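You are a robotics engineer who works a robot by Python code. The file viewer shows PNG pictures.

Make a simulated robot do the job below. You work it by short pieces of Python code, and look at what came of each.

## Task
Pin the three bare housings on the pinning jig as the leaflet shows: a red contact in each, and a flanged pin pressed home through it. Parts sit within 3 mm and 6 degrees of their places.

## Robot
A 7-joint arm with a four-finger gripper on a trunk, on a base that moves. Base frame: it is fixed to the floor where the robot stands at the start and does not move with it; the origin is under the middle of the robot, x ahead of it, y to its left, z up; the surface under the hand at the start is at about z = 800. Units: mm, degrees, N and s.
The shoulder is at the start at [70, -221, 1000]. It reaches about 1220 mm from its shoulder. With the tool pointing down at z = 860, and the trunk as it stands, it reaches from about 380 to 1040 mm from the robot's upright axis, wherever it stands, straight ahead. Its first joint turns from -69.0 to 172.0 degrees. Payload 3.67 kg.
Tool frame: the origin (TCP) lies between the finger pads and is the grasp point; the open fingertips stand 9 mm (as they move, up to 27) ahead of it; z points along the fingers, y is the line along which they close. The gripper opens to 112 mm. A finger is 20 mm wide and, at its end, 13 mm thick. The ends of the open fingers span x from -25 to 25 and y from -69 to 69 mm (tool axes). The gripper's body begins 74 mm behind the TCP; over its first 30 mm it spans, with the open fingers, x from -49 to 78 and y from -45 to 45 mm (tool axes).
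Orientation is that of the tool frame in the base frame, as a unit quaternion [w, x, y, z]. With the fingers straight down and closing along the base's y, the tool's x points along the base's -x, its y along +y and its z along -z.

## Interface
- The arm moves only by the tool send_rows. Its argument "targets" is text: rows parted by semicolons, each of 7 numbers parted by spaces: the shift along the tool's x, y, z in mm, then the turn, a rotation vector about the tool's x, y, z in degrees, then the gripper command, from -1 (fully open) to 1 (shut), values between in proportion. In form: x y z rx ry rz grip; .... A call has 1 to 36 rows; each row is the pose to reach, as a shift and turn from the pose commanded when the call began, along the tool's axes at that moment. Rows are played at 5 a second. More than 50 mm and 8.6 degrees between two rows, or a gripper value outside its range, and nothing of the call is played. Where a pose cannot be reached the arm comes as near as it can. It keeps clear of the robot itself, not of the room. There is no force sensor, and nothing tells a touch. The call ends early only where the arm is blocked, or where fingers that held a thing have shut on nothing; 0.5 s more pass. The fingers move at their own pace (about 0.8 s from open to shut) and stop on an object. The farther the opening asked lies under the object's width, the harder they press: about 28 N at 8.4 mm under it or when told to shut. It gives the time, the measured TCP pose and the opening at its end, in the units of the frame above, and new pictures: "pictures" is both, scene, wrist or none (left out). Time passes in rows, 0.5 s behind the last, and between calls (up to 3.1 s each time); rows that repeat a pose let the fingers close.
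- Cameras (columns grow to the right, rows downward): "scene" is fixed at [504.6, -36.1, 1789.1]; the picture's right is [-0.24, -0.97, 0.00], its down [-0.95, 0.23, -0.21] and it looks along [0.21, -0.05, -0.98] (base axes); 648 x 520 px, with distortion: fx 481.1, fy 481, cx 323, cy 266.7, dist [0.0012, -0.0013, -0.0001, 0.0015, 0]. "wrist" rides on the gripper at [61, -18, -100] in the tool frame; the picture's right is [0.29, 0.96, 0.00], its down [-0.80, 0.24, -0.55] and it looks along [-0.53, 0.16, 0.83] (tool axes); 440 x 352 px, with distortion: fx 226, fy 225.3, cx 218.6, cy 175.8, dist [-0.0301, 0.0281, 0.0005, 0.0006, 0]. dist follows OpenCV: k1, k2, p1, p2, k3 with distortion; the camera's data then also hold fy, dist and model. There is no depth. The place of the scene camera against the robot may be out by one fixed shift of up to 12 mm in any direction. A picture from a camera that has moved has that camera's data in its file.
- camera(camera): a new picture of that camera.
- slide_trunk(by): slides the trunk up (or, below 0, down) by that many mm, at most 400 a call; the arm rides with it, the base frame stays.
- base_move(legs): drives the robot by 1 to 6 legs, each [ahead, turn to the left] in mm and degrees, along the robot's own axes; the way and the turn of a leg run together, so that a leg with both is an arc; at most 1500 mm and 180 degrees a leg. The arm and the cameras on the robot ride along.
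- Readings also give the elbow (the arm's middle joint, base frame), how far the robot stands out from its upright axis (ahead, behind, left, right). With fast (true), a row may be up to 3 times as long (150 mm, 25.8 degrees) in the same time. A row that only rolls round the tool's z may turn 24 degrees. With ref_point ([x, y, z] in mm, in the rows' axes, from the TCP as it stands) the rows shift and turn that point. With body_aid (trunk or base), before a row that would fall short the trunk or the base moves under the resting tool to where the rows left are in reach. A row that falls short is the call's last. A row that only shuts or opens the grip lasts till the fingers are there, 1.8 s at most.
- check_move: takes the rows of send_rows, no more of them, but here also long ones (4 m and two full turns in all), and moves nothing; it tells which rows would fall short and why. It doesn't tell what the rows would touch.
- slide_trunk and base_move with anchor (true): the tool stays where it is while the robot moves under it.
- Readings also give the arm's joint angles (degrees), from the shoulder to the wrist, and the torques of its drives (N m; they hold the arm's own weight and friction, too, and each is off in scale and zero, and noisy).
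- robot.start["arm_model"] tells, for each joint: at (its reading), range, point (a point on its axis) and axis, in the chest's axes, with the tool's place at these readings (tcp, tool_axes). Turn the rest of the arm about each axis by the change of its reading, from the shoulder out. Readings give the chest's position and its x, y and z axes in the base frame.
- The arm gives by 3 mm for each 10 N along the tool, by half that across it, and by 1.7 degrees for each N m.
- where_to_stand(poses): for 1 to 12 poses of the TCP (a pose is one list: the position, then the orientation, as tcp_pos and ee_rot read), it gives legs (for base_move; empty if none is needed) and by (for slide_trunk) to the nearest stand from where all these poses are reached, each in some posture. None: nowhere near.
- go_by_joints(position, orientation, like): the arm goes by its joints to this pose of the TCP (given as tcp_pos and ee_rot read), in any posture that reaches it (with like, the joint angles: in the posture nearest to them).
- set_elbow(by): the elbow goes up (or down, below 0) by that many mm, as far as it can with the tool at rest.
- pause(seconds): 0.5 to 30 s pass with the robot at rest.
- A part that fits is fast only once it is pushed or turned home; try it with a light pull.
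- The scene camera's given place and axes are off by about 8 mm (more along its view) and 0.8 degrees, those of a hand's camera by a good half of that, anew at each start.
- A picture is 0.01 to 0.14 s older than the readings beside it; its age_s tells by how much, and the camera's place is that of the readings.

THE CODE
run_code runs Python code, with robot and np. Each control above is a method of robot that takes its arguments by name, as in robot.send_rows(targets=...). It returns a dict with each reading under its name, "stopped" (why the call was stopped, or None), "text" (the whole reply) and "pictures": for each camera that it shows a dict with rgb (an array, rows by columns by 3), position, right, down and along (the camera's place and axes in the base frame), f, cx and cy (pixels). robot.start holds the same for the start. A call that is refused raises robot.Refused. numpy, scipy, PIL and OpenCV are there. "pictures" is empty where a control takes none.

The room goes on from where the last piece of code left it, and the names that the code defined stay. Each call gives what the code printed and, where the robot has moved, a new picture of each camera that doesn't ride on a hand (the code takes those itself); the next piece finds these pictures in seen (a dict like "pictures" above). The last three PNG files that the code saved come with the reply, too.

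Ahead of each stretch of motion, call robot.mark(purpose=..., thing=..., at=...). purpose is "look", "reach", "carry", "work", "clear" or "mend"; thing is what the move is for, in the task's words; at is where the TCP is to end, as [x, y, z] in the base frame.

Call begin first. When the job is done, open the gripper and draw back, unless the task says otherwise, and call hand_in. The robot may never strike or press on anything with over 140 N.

Request:
begin()

```text
The code runs in /workdir/runs/start0.
clock: 0.0
tcp_pos: [583.8, -444.3, 1107.3]
ee_rot: [-0.001, 0.0, 1.0, 0.0]
grip_width: 112.0
joint angles: [169.6, -1.9, -27.9, 107.7, 7.2, -64.1, -30.5]
joint torques: [25.17, -6.84, -3.07, -16.18, 0.05, -0.2, 0.19]
elbow: [195.4, -221.4, 1502.0]
trunk travel left (down, up): [-448.0, 392.0]
robot x, y, heading: [0.8, 1.9, 0.0]
stands out: [649.0, 280.0, 300.0, 523.0]
chest position: [-0.1, 0.2, 999.7]
chest axes: [[1.0, 0.0, -0.0001], [0.0, 1.0, 0.0004], [0.0001, -0.0004, 1.0]]
at 0 s; pictures: scene
```

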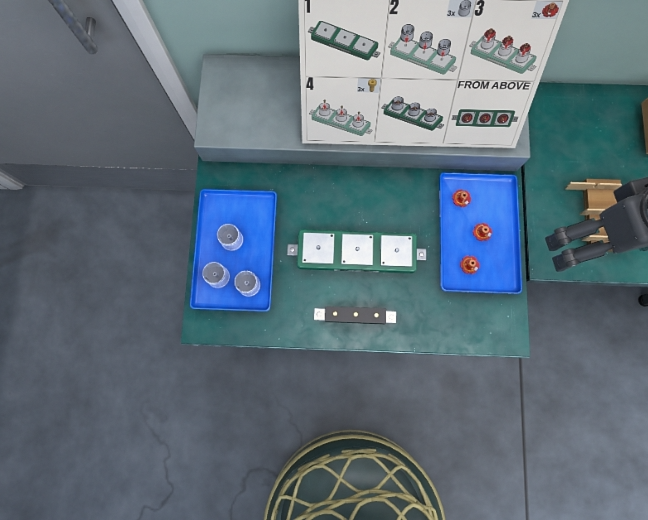

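```python
from PIL import Image
import cv2
print(robot.start.keys())
print(robot.start['arm_model'])
s=robot.camera(camera='scene')
sc=s['pictures']['scene']
print({k:v for k,v in sc.items() if k!='rgb'})
w=robot.camera(camera='wrist')['pictures']['wrist']
print({k:v for k,v in w.items() if k!='rgb'})
def crop(p,box,k,name):
    im=Image.fromarray(p['rgb'] if isinstance(p,dict) else p).crop(box)
    im=im.resize((im.width*k,im.height*k),Image.BICUBIC); im.save(name)
crop(sc,(290,0,580,160),5,'a.png')
crop(sc,(180,160,540,360),4,'b.png')
crop(w,(0,0,440,352),2,'c.png')
```

```text
dict_keys(['stopped', 'text', 'clock', 'tcp_pos', 'ee_rot', 'grip_width', 'joint angles', 'joint torques', 'elbow', 'trunk travel left (down, up)', 'robot x, y, heading', 'stands out', 'chest position', 'chest axes', 'pictures', 'arm_model'])
{'at': [169.6, -1.88, -27.93, 107.74, 7.22, -64.08, -30.45], 'range': [[-66.0, 170.0], [-23.0, 147.0], [-147.0, 147.0], [2.0, 144.0], [-164.0, 164.0], [-115.0, 115.0], [-172.0, 172.0]], 'point': [[69.9, -135.8, 0.1], [69.9, -221.1, 0.2], [98.0, -216.0, 153.5], [195.5, -221.0, 506.1], [330.6, -295.1, 471.6], [583.7, -444.0, 329.0], [583.7, -444.0, 274.0]], 'axis': [[0.0, -1.0, 0.0004], [0.9836, -0.0001, -0.1805], [0.1804, 0.0331, 0.983], [0.4555, 0.883, -0.1133], [0.7754, -0.456, -0.4368], [-0.5068, -0.8621, 0.0003], [0.0001, -0.0004, -1.0]], 'slides': [False, False, False, False, False, False, False], 'tcp': [583.8, -444.1, 107.5], 'tool_axes': [[-1.0, 0.0, -0.0001], [0.0, 1.0, -0.0004], [0.0001, -0.0004, -1.0]]}
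{'position': array([ 504.6,  -36.1, 1789.1]), 'right': array([-0.2399, -0.9708,  0.    ]), 'down': array([-0.9485,  0.2343, -0.2132]), 'along': array([ 0.207 , -0.0511, -0.977 ]), 'f': 481.1, 'cx': 323.0, 'cy': 266.7, 'fy': 481.0, 'dist': array([ 0.0012, -0.0013, -0.0001,  0.0015,  0.    ]), 'model': 'radial', 'age_s': 0.045}
{'position': array([ 524.9, -463.6, 1206.5]), 'right': array([-0.2876,  0.9577, -0.    ]), 'down': array([0.7979, 0.2396, 0.5531]), 'along': array([ 0.5297,  0.159 , -0.8331]), 'f': 226.0, 'cx': 218.6, 'cy': 175.8, 'fy': 225.3, 'dist': array([-0.0301,  0.0281,  0.0005,  0.0006,  0.    ]), 'model': 'radial', 'age_s': 0.023}
at 0 s; pictures: a.png, b.png, c.png
```

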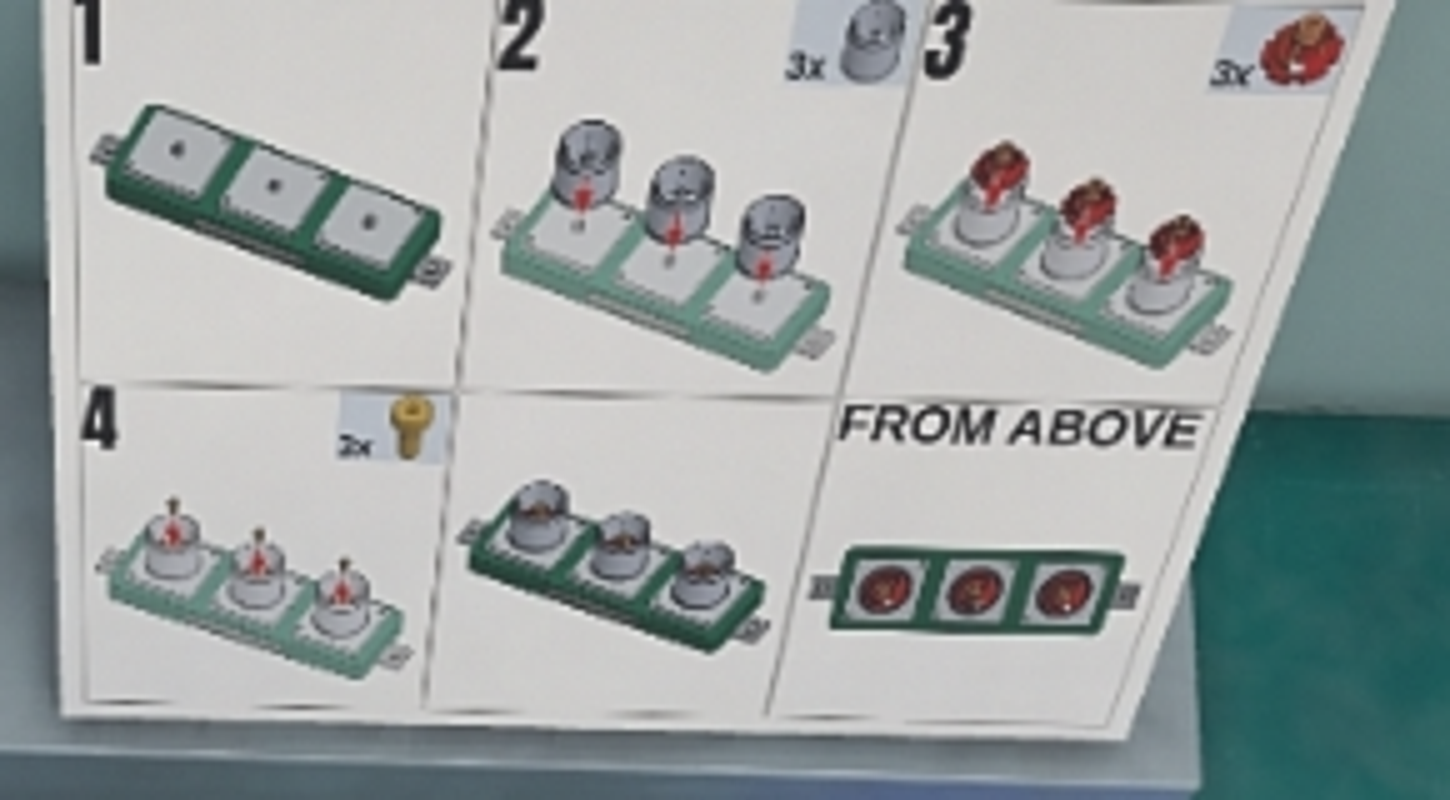

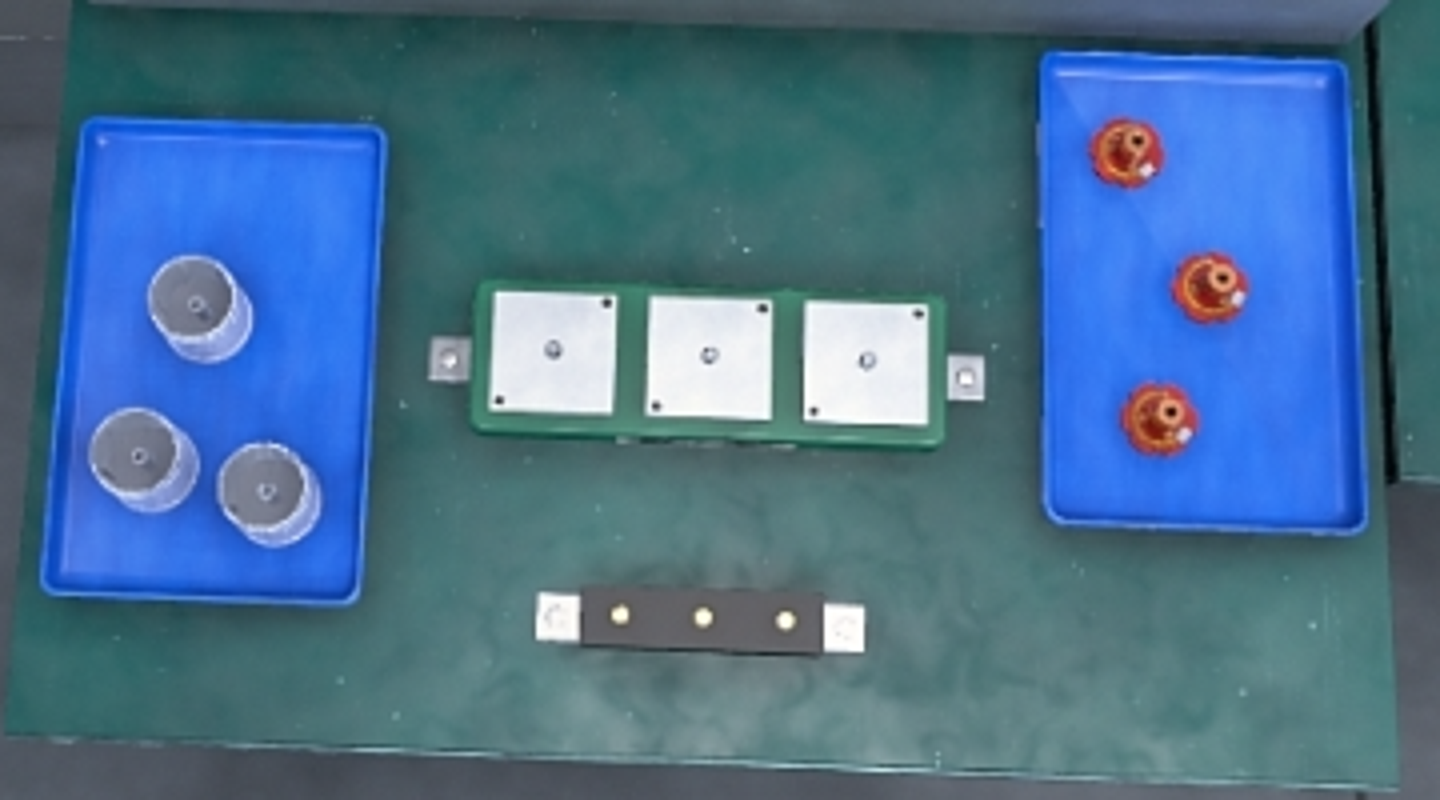

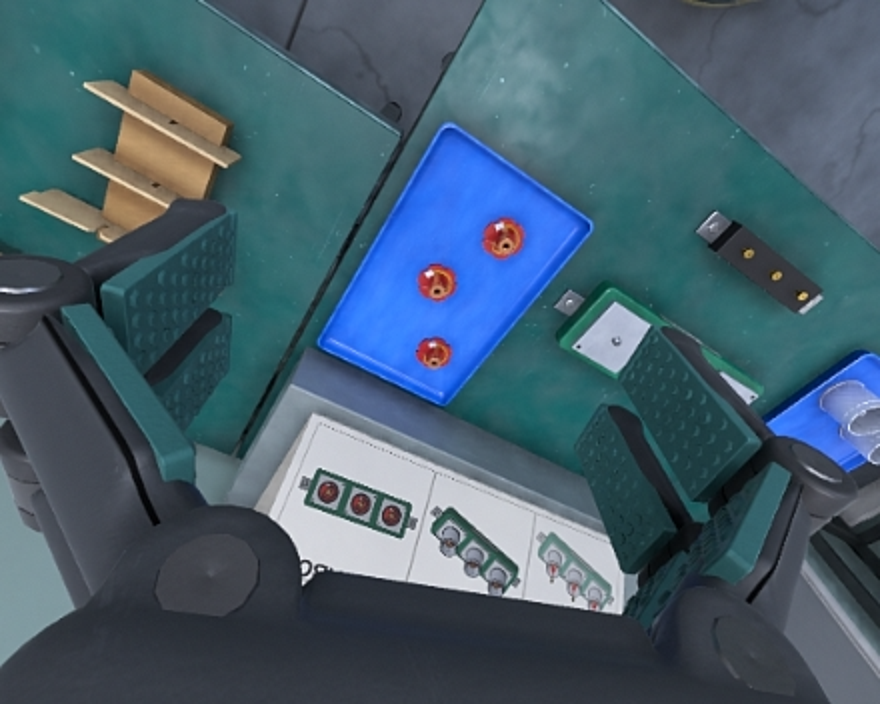

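```python
from scipy.spatial.transform import Rotation as Ro
def KD(p):
    return np.array([[p['f'],0,p['cx']],[0,p['fy'],p['cy']],[0,0,1.]]), np.array(p['dist'],float)
def Rc(p):
    R=np.array([p['right'],p['down'],p['along']],float).T
    u,_,vt=np.linalg.svd(R); return u@vt
def ray(p,uv):
    K,D=KD(p); n=cv2.undistortPoints(np.array([[uv]],float),K,D)[0,0]
    d=Rc(p)@np.array([n[0],n[1],1.]); return d/np.linalg.norm(d)
def onz(p,uv,z):
    d=ray(p,uv); o=np.array(p['position']); return o+d*(z-o[2])/d[2]
def proj(p,P):
    K,D=KD(p); P=np.atleast_2d(np.array(P,float)); Q=(P-p['position'])@Rc(p)
    return cv2.projectPoints(Q,np.zeros(3),np.zeros(3),K,D)[0][:,0]
def tri(obs):
    A=np.zeros((3,3));b=np.zeros(3)
    for p,uv in obs:
        d=ray(p,uv);M=np.eye(3)-np.outer(d,d);A+=M;b+=M@p['position']
    X=np.linalg.solve(A,b)
    return X,[np.round(proj(p,X)[0]-uv,1) for p,uv in obs]
np.set_printoptions(precision=2,suppress=True)
w0=w;sc0=sc
def S(x,y): return (180+(x+.5)/4-.5,160+(y+.5)/4-.5)
def W(x,y): return ((x+.5)/2-.5,(y+.5)/2-.5)
for n,a,b in [('c1',(1137,141),(433,362)),('c2',(1222,277),(437,291)),('c3',(1171,411),(507,246)),('peg3',(867,360),(616,341)),('bolt',(966,377),(569,301)),('pin3',(786,621),(748,254)),('pin2',(703,617),(776,276)),('pin1',(620,614),(802,296)),('rbolt',(845,628),(714,227)),('tray',(1362,530),(449,124))]:
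    print(n,tri([(sc,S(*a)),(w,W(*b))]))
crop(sc,(195,215,275,305),10,'a.png')
crop(sc,(440,180,510,285),9,'b.png')
im=Image.fromarray(w['rgb']).crop((130,200,320,310)).rotate(180).resize((190*7,110*7),Image.LANCZOS); im.save('c.png')
```

```text
c1 (array([ 774.74, -399.42,  846.7 ]), [array([-1.5,  3.9]), array([-2.9,  3.1])])
c2 (array([ 693.89, -417.56,  856.29]), [array([-0.7,  3. ]), array([-2.3,  2.8])])
c3 (array([ 636.23, -373.65,  856.74]), [array([-0. ,  1.7]), array([-1.2,  1.8])])
peg3 (array([ 699.  , -236.65,  844.47]), [array([-0.1,  2.3]), array([-1.5,  1.9])])
bolt (array([ 682.25, -288.39,  822.49]), [array([-0.1,  2.4]), array([-1.5,  2.2])])
pin3 (array([ 585.87, -164.82,  835.39]), [array([0. , 0.2]), array([-0.2,  0.2])])
pin2 (array([ 597.25, -125.5 ,  833.19]), [array([0.1, 0.5]), array([-0.4,  0.5])])
pin1 (array([608.39, -85.87, 830.04]), [array([0.1, 0.8]), array([-0.6,  0.8])])
rbolt (array([ 576.57, -195.21,  817.44]), [array([0.1, 0.4]), array([-0.3,  0.4])])
tray (array([ 560.22, -444.77,  862.34]), [array([-0. , -0.2]), array([ 0.1, -0.3])])
at 0 s; pictures: a.png, b.png, c.png
```

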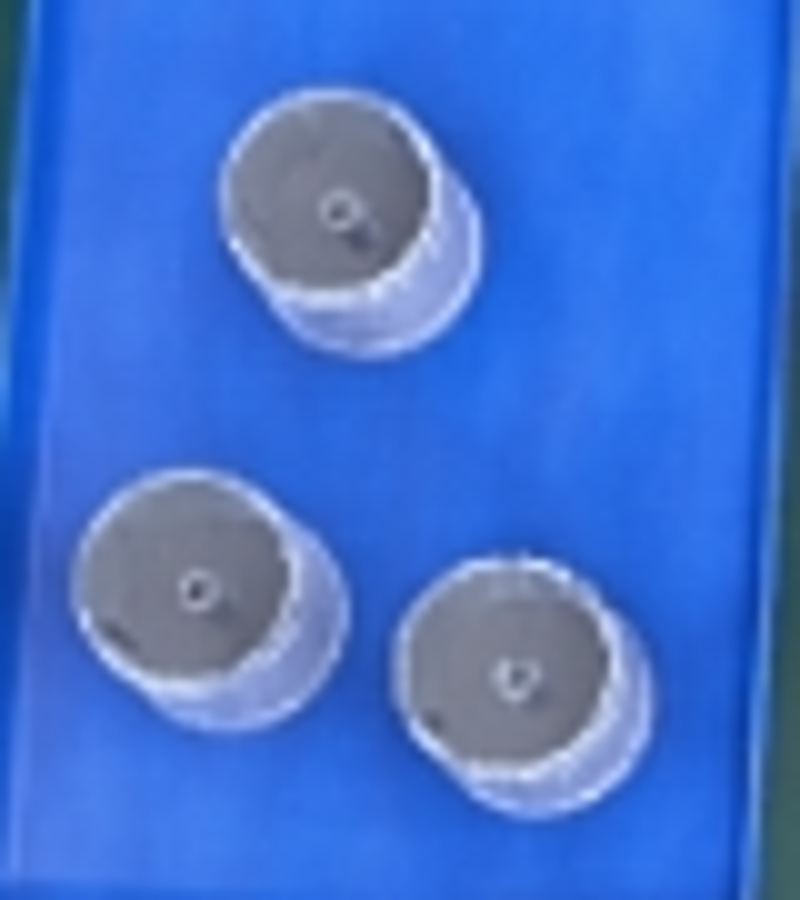

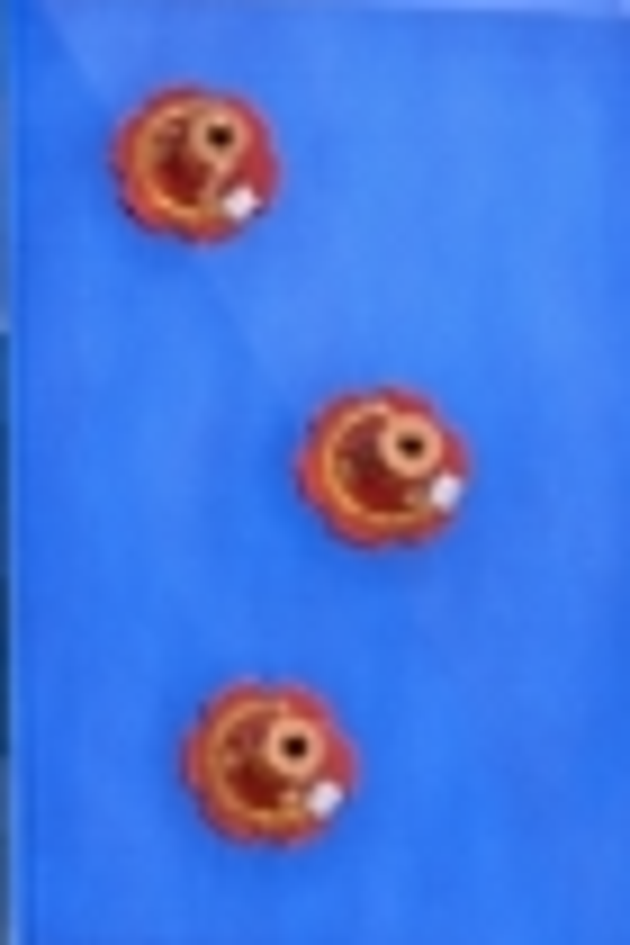

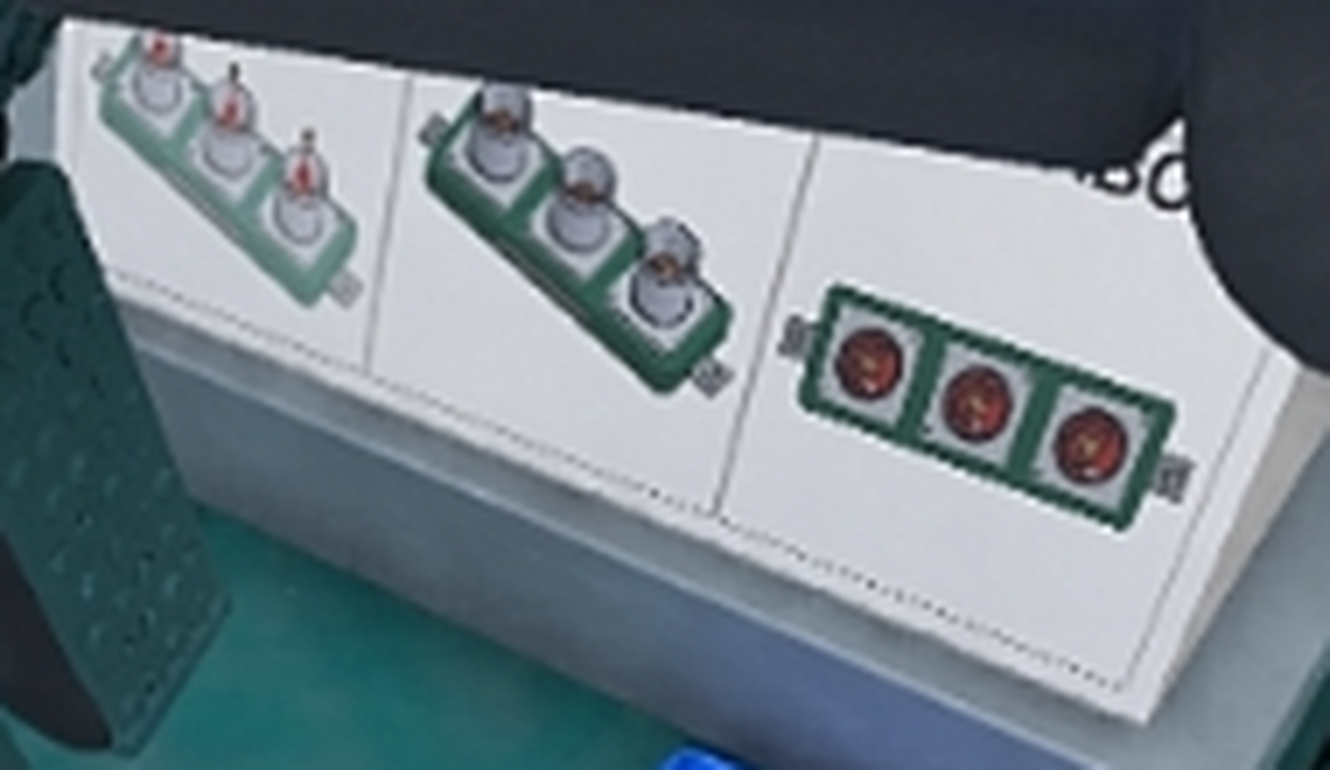

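```python
def avg(cam,n=8):
    ps=[robot.camera(camera=cam) for i in range(n)]
    p=dict(ps[-1]['pictures'][cam]); p['rgb']=np.clip(np.mean([q['pictures'][cam]['rgb'].astype(float) for q in ps],0)+.5,0,255).astype(np.uint8)
    return p,ps[-1]
sc0,r=avg('scene',10); w0,r=avg('wrist',6)
print({k:v for k,v in r.items() if k!='pictures'})
def L(x,y): return (290+(x+.5)/5-.5,(y+.5)/5-.5)
src=np.float32([L(82,384),L(1219,406),L(1108,726),L(85,703)])
dst=np.float32([[20,480],[1460,480],[1460,960],[20,960]])
H=cv2.getPerspectiveTransform(src,dst)
Image.fromarray(cv2.warpPerspective(sc0['rgb'],H,(1480,980),flags=cv2.INTER_LANCZOS4)).save('a.png')
crop(sc0,(448,100,524,136),18,'b.png')
crop(sc0,(385,0,480,80),12,'c.png')
for n,uv,z in [('h1',(227.3,234.2),848),('h2',(213.2,272.2),848),('h3',(245,281.2),848),('p1',S(554,349),835),('p2',S(710,354),835),('p3',S(867,360),835),('pin1',S(620,614),830),('pin3',S(786,621),830),('tableFL',(182,343),800),('tableFR',(529,357),800),('shelfL',(200,161),800),('shelfR',(522,170),800)]:
    print(n,onz(sc0,uv,z))
print(tri([(sc0,L(1128,738)),(w0,W(313,414))]))
```

```text
{'stopped': None, 'text': 'taken', 'taken': ''}
h1 [816.34  87.4  848.  ]
h2 [745.7  130.45 848.  ]
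h3 [712.54  72.47 848.  ]
p1 [749.49 -86.3  835.  ]
p2 [ 727.77 -163.15  835.  ]
p3 [ 705.45 -240.21  835.  ]
pin1 [610.02 -86.04 830.  ]
pin3 [ 586.79 -165.59  830.  ]
tableFL [628.66 229.06 800.  ]
tableFR [ 433.3  -446.49  800.  ]
shelfL [1011.77  119.02  800.  ]
shelfR [ 820.51 -564.23  800.  ]
(array([ 829.6 , -502.09,  899.19]), [array([-4.2,  5.3]), array([-5.8,  4. ])])
at 0 s; pictures: a.png, b.png, c.png
```

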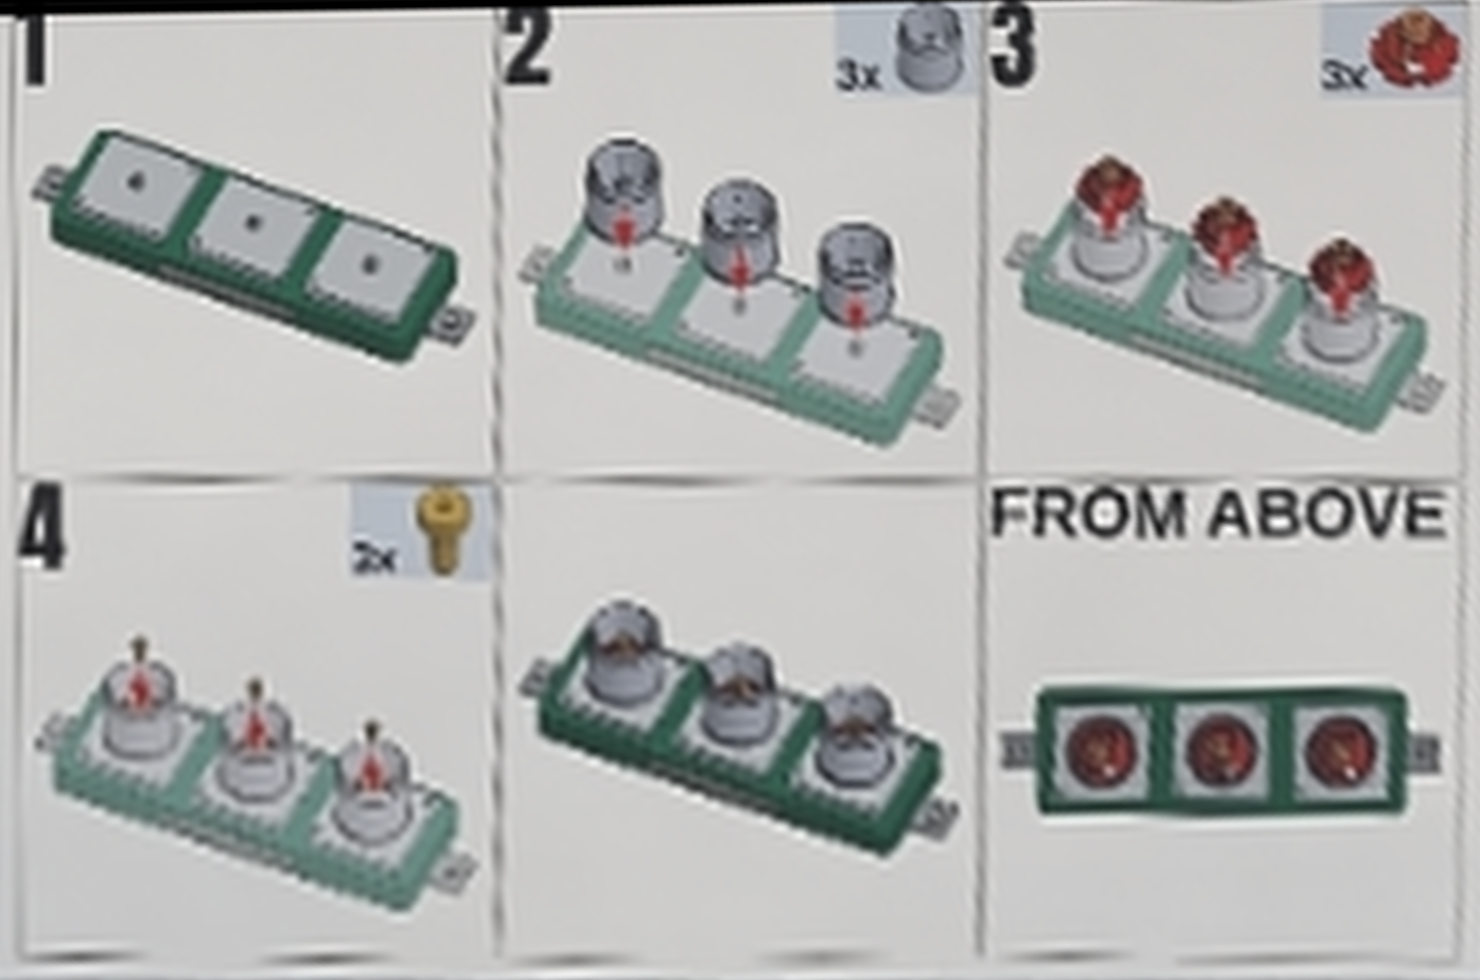

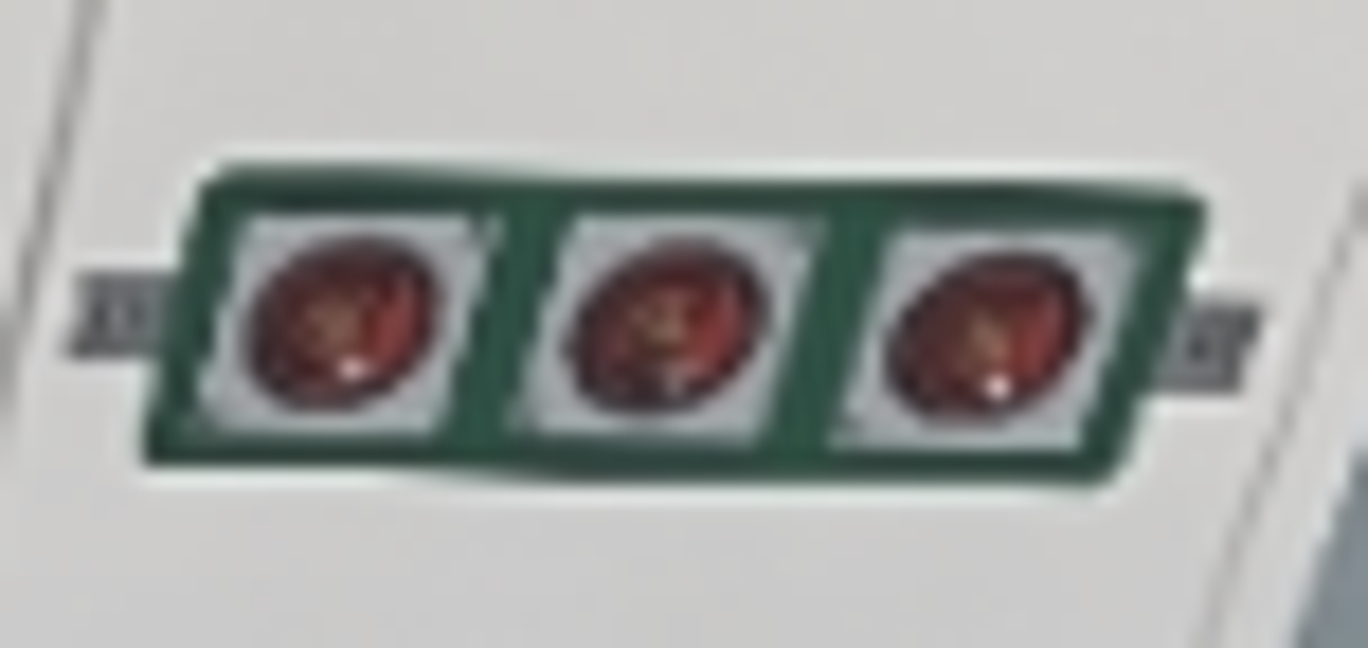

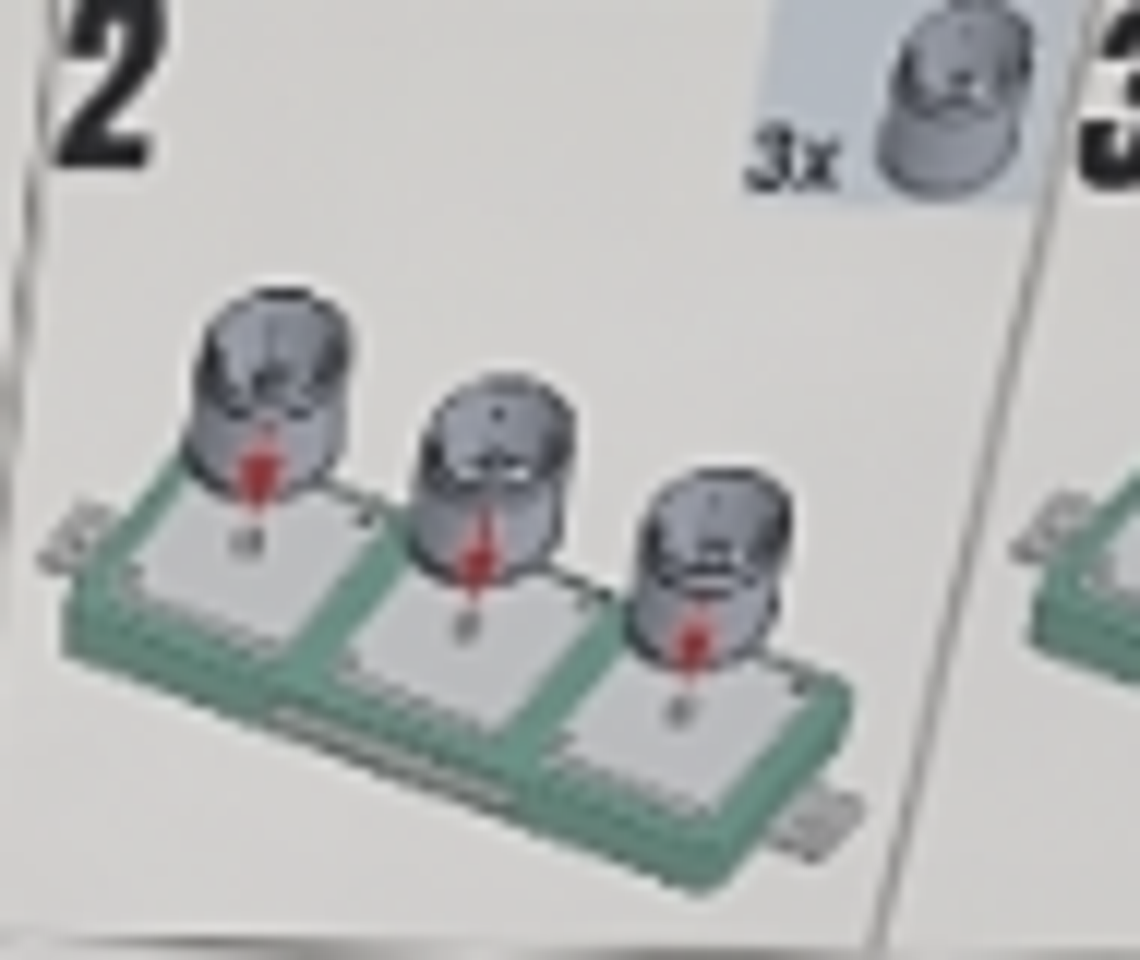

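```python
from scipy.optimize import least_squares
from scipy.spatial.transform import Slerp
R0=np.diag([-1.,1,-1])
def ori(yaw=0,pitch=0,roll=0):
    # yaw about base z ; pitch>0 : fingers point away from the camera side (forward)
    return Ro.from_euler('z',yaw,degrees=True).as_matrix()@Ro.from_euler('y',-pitch,degrees=True).as_matrix()@Ro.from_euler('x',roll,degrees=True).as_matrix()@R0
def q2R(q): return Ro.from_quat([q[1],q[2],q[3],q[0]]).as_matrix()
Rs=q2R(robot.start['ee_rot']); Ps=np.array(robot.start['tcp_pos'])
HE_R=Rs.T@Rc(w0); HE_t=Rs.T@(w0['position']-Ps); print(HE_R.T,HE_t, robot.start['ee_rot'])
def camat(P,R,rgb=None):
    c=dict(w0); M=R@HE_R; c.update(position=np.array(P)+R@HE_t,right=M[:,0],down=M[:,1],along=M[:,2])
    if rgb is not None: c['rgb']=rgb
    return c
A=onz(sc0,L(62,716),875);B=onz(sc0,L(1128,738),875);print(A,B,np.linalg.norm(A-B))
n1=np.cross(ray(sc0,L(62,716)),ray(sc0,L(43,0)));n2=np.cross(ray(sc0,L(1128,738)),ray(sc0,L(1393,0)))
up=np.cross(n1,n2);up/=np.linalg.norm(up)*np.sign(up[2]);print(up)
ex=(B-A)/np.linalg.norm(B-A);nl=np.cross(ex,up);print(ex@up)
def onleaf(p,uv):
    d=ray(p,uv);o=p['position'];return o+d*((A-o)@nl)/(d@nl)
pts={'above':onleaf(sc0,L(975,590)),'aboveR':onleaf(sc0,L(1130,590)),'h2':onleaf(sc0,L(680,190)),'ins2':onleaf(sc0,L(875,40)),'ins3':onleaf(sc0,L(1300,50))}
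print(pts)
for P,y,pi in [((770,-335,1070),-20,35),((780,-335,1060),-25,45),((790,-345,1070),-25,35)]:
    c=camat(P,ori(y,pi));print(c['position'],(np.array(P)-A)@nl,{k:(proj(c,v)[0].round(),round(np.linalg.norm(v-c['position']))) for k,v in pts.items()})
```

```text
[[ 0.29  0.96  0.  ]
 [-0.8   0.24 -0.55]
 [-0.53  0.16  0.83]] [ 59.1  -19.3  -99.08] [-0.001, 0.0, 1.0, 0.0]
[ 962.39 -104.51  875.  ] [ 847.5  -526.93  875.  ] 437.76264849692467
[ 0.48 -0.13  0.87]
-0.0029314583494618874
{'above': array([ 899.9 , -458.52,  932.11]), 'aboveR': array([ 884.83, -516.47,  933.28]), 'h2': array([1008.6 , -342.4 , 1062.46]), 'ins2': array([1017.58, -402.49, 1105.26]), 'ins3': array([ 980.63, -537.05, 1104.68])}
[ 664.5  -317.14 1117.27] 205.37052591797084 {'above': (array([158., 109.]), 331), 'aboveR': (array([114., 100.]), 349), 'h2': (array([233., 231.]), 349), 'ins2': (array([189., 255.]), 363), 'ins3': (array([ 96., 237.]), 385)}
[ 670.47 -305.22 1088.27] 192.03272884280443 {'above': (array([169.,  89.]), 317), 'aboveR': (array([124.,  81.]), 339), 'h2': (array([249., 214.]), 341), 'ins2': (array([206., 235.]), 361), 'ins3': (array([118., 215.]), 388)}
[ 686.46 -318.01 1117.27] 186.33126596642356 {'above': (array([169., 105.]), 316), 'aboveR': (array([125.,  98.]), 336), 'h2': (array([252., 232.]), 328), 'ins2': (array([207., 257.]), 342), 'ins3': (array([111., 239.]), 367)}
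at 0 s; pictures: none, as the robot has not moved
```

```python
class St: pass
st=St(); st.P=Ps.copy(); st.R=R0.copy(); st.g=-1.; st.r=robot.start
LOG=[]; SH={}
def g_of(wd): return float(np.clip(1-2*wd/112.,-1,1))
def path(wps,v=36,wv=7,blend=25,minrows=2):
    # wps: list of (P,R,g); smooth rows through them
    Pp=[st.P]+[np.array(a[0],float) for a in wps];Rr=[st.R];G=[st.g]
    for a in wps:
        Rr.append(Rr[-1] if a[1] is None else a[1]);G.append(G[-1] if a[2] is None else a[2])
    T=[0]
    for i in range(len(wps)):
        vv=wps[i][3] if len(wps[i])>3 else v
        T.append(T[-1]+max(np.linalg.norm(Pp[i+1]-Pp[i])/vv,np.degrees(Ro.from_matrix(Rr[i].T@Rr[i+1]).magnitude())/wv,.05))
    T=np.array(T);sl=Slerp(T,Ro.from_matrix(Rr));Pp=np.array(Pp)
    win=1.6;n=max(minrows,int(np.ceil(T[-1]+win)));out=[]
    for k in range(1,n+1):
        tc=(T[-1]+win)*k/n;ts=np.clip(np.linspace(tc-win,tc,21),0,T[-1])
        P=np.array([np.interp(ts,T,Pp[:,j]).mean() for j in range(3)])
        out.append((P,sl(ts).mean().as_matrix(),float(np.interp(ts,T,G).mean())))
    return out
def rows(ps):
    o=[]
    for P,R,g in ps:
        d=st.R.T@(P-st.P);rv=Ro.from_matrix(st.R.T@R).as_rotvec(degrees=True)
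        o.append(' '.join('%.3f'%x for x in [*d,*rv])+' %.4f'%np.clip(g,-1,1))
    return '; '.join(o)
def rep(r):
    e=Ro.from_matrix(q2R(r['ee_rot'])@st.R.T).as_rotvec(degrees=True)
    print('t',r['clock'],'stop',r['stopped'],'tcp',np.array(r['tcp_pos']),'err',np.array(r['tcp_pos'])-st.P,'rerr',e,'w',r['grip_width'],'\n   q',r['joint angles'],'tq',r['joint torques'],'chest',r['chest position'])
def play(ps):
    r=robot.send_rows(targets=rows(ps)); st.P,st.R,st.g=ps[-1][0].copy(),ps[-1][1].copy(),ps[-1][2]; st.r=r; LOG.append((st.P.copy(),st.R.copy(),st.g,r)); rep(r); return r
def go(wps,**k): return play(path(wps,**k))
def chk(wps,**k): print(robot.check_move(targets=rows(path(wps,**k)))['text'])
def shot(name,k=3,fn='a.png',n=5):
    p,_=avg('wrist',n); p.update(P=np.array(st.r['tcp_pos']),R=q2R(st.r['ee_rot']),Pc=st.P.copy(),Rcmd=st.R.copy(),w=st.r['grip_width']); SH[name]=p
    if fn: crop(p,(0,0,440,352),k,fn)
    return p
w0.update(P=Ps,R=Rs,Pc=Ps,Rcmd=R0,w=112); SH['s0']=w0
wp=[((850,-430,1022),ori(-24,30),None)]
c=camat(wp[0][0],wp[0][1]);print(c['position'],(np.array(wp[0][0])-A)@nl,{k:(proj(c,v)[0].round(),round(np.linalg.norm(v-c['position']))) for k,v in pts.items()})
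chk(wp)
```

```text
[ 750.14 -406.66 1078.26] 92.88038842833734 {'above': (array([213., 111.]), 216), 'aboveR': (array([148., 101.]), 226), 'h2': (array([329., 291.]), 267), 'ins2': (array([263., 330.]), 269), 'ins3': (array([121., 307.]), 266)}
every row is in reach
at 0 s; pictures: scene
```

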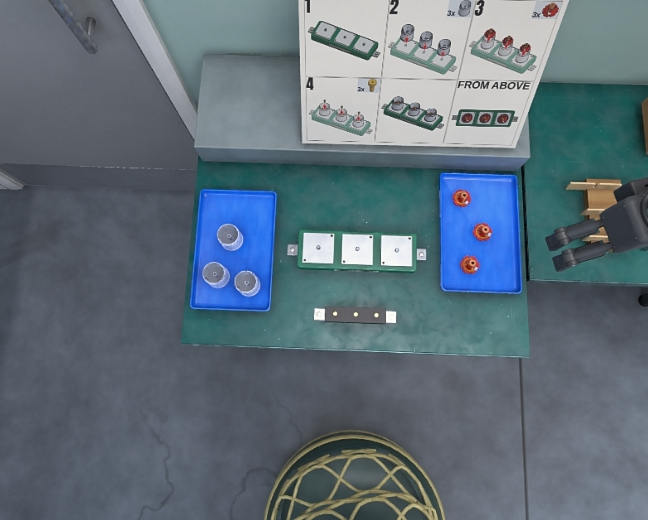

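```python
robot.mark(purpose='look',thing='leaflet',at=[850,-430,1022])
go(wp); shot('l1')
```

```text
t 2.5 stop None tcp [ 850.4 -429.1 1022. ] err [0.4 0.9 0. ] rerr [ 0.16 -0.01 -0.21] w 112.0 
   q [149.0, -5.6, -24.3, 94.9, 24.6, -29.8, -8.4] tq [40.83, -2.49, -5.27, -16.04, 0.1, 0.58, 0.07] chest [-0.1, 0.3, 1000.0]
at 2 s; pictures: scene, a.png
```

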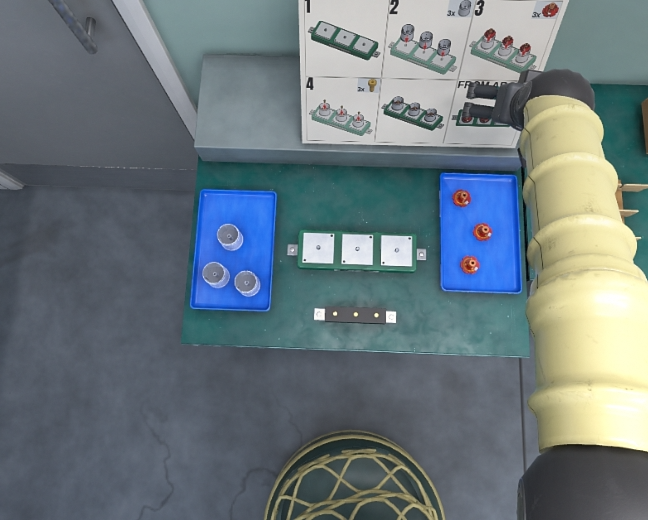

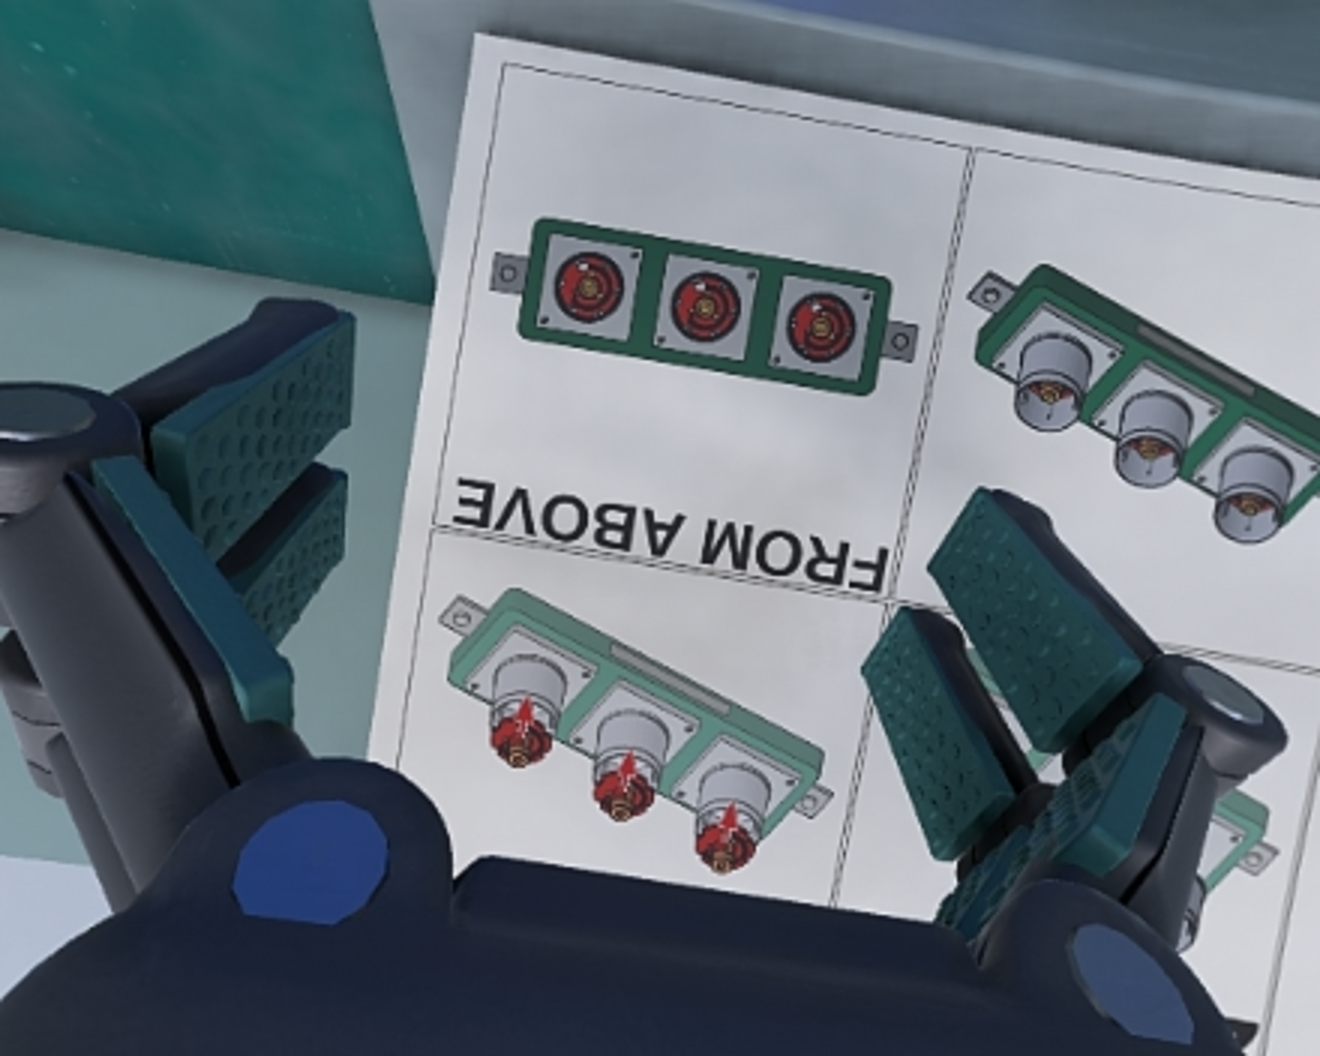

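```python
p=SH['l1']
print(p['R'].T@(p['position']-p['P']), Ro.from_matrix((p['R'].T@Rc(p))@HE_R.T).as_rotvec(degrees=True))
def T3(x,y): return ((x+.5)/3-.5,(y+.5)/3-.5)
def planeview(p,O,e1,e2,wd,ht,res,interp=cv2.INTER_CUBIC):
    xs=(np.arange(int(wd*res))+.5)/res-wd/2; ys=(np.arange(int(ht*res))+.5)/res-ht/2
    X,Y=np.meshgrid(xs,ys);P=np.array(O)+X[...,None]*np.array(e1)+Y[...,None]*np.array(e2)
    uv=fproj(p,P.reshape(-1,3)).reshape(X.shape+(2,)).astype(np.float32)
    return cv2.remap(p['rgb'],uv[...,0],uv[...,1],interp)
def fproj(p,P):
    Q=(np.atleast_2d(P)-p['position'])@Rc(p);x=Q[:,0]/Q[:,2];y=Q[:,1]/Q[:,2];k1,k2,p1,p2,k3=p['dist'];r2=x*x+y*y;f=1+k1*r2+k2*r2*r2
    return np.stack([p['f']*(x*f+2*p1*x*y+p2*(r2+2*x*x))+p['cx'],p['fy']*(y*f+p1*(r2+2*y*y)+2*p2*x*y)+p['cy']],1)
cs=[T3(970,147),T3(504,63),T3(433,526),T3(886,598)]
Q=np.array([onleaf(p,c) for c in cs]);print(Q,[np.linalg.norm(Q[i]-Q[i-1]) for i in range(4)])
O=onleaf(p,T3(706,307))
Image.fromarray(planeview(p,O,ex,-up,130,50,12,cv2.INTER_LANCZOS4)).save('a.png')
Image.fromarray(planeview(p,onleaf(p,T3(1150,430)),ex,-up,120,90,12,cv2.INTER_LANCZOS4)).save('b.png')
Image.fromarray(planeview(p,onleaf(p,T3(630,750)),ex,-up,120,90,12,cv2.INTER_LANCZOS4)).save('c.png')
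```

```text
[ 60.42 -17.12 -98.56] [ 0.03  0.2  -0.04]
[[ 888.17 -358.87  866.47]
 [ 850.73 -497.9   867.1 ]
 [ 919.1  -515.11  990.58]
 [ 955.75 -377.11  989.09]] [np.float64(141.192006601211), np.float64(143.98472190766773), np.float64(142.19337862785235), np.float64(142.7909259847611)]
at 2 s; pictures: a.png, b.png, c.png
```

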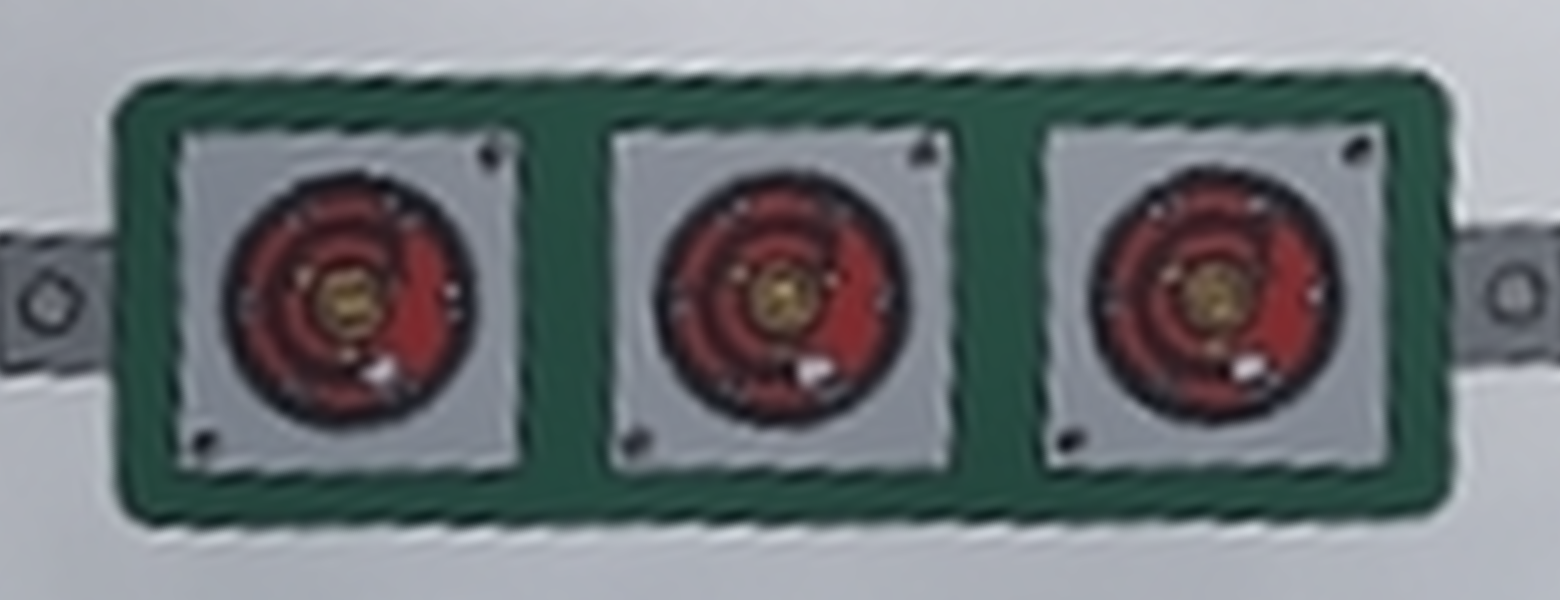

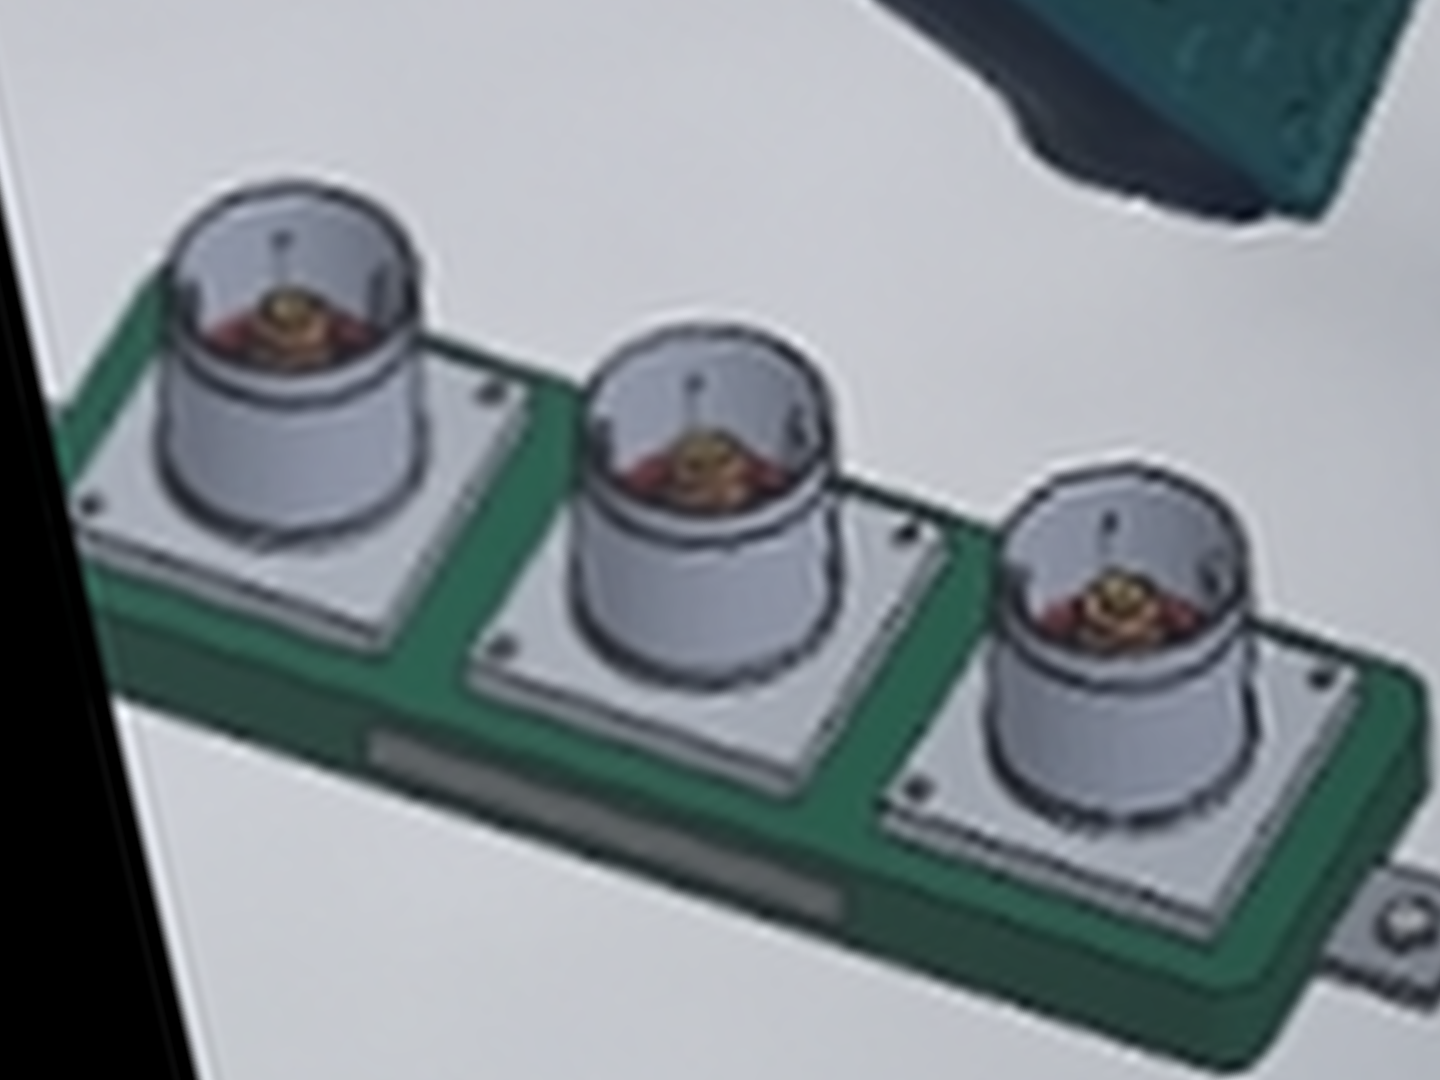

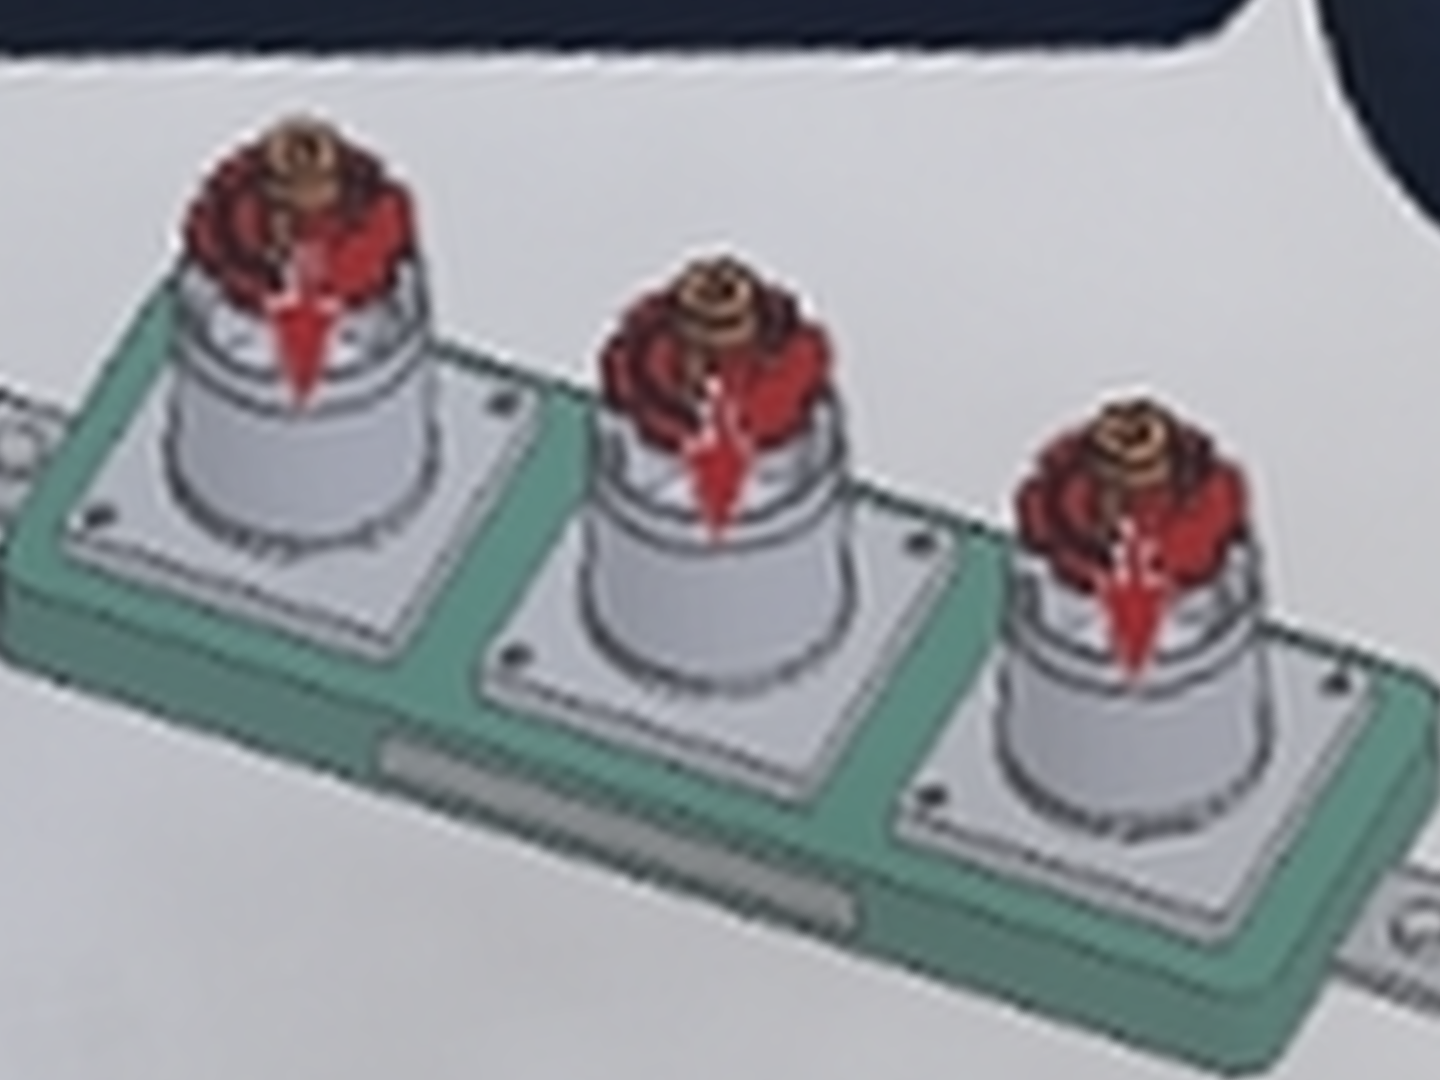

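```python
robot.mark(purpose='reach',thing='bare housing',at=[816,87,850])
go([((750,-175,935),ori(-10,0),None)]); shot('j1')
```

```text
t 5.0 stop None tcp [ 749.6 -175.4  934.8] err [-0.4 -0.4 -0.2] rerr [-0.13 -0.22  0.13] w 112.0 
   q [150.4, -12.3, -6.0, 100.2, 17.2, -51.9, -0.1] tq [39.01, 6.5, -5.36, -14.72, -0.1, 0.23, 0.17] chest [0.0, -0.0, 999.3]
at 5 s; pictures: scene, a.png
```

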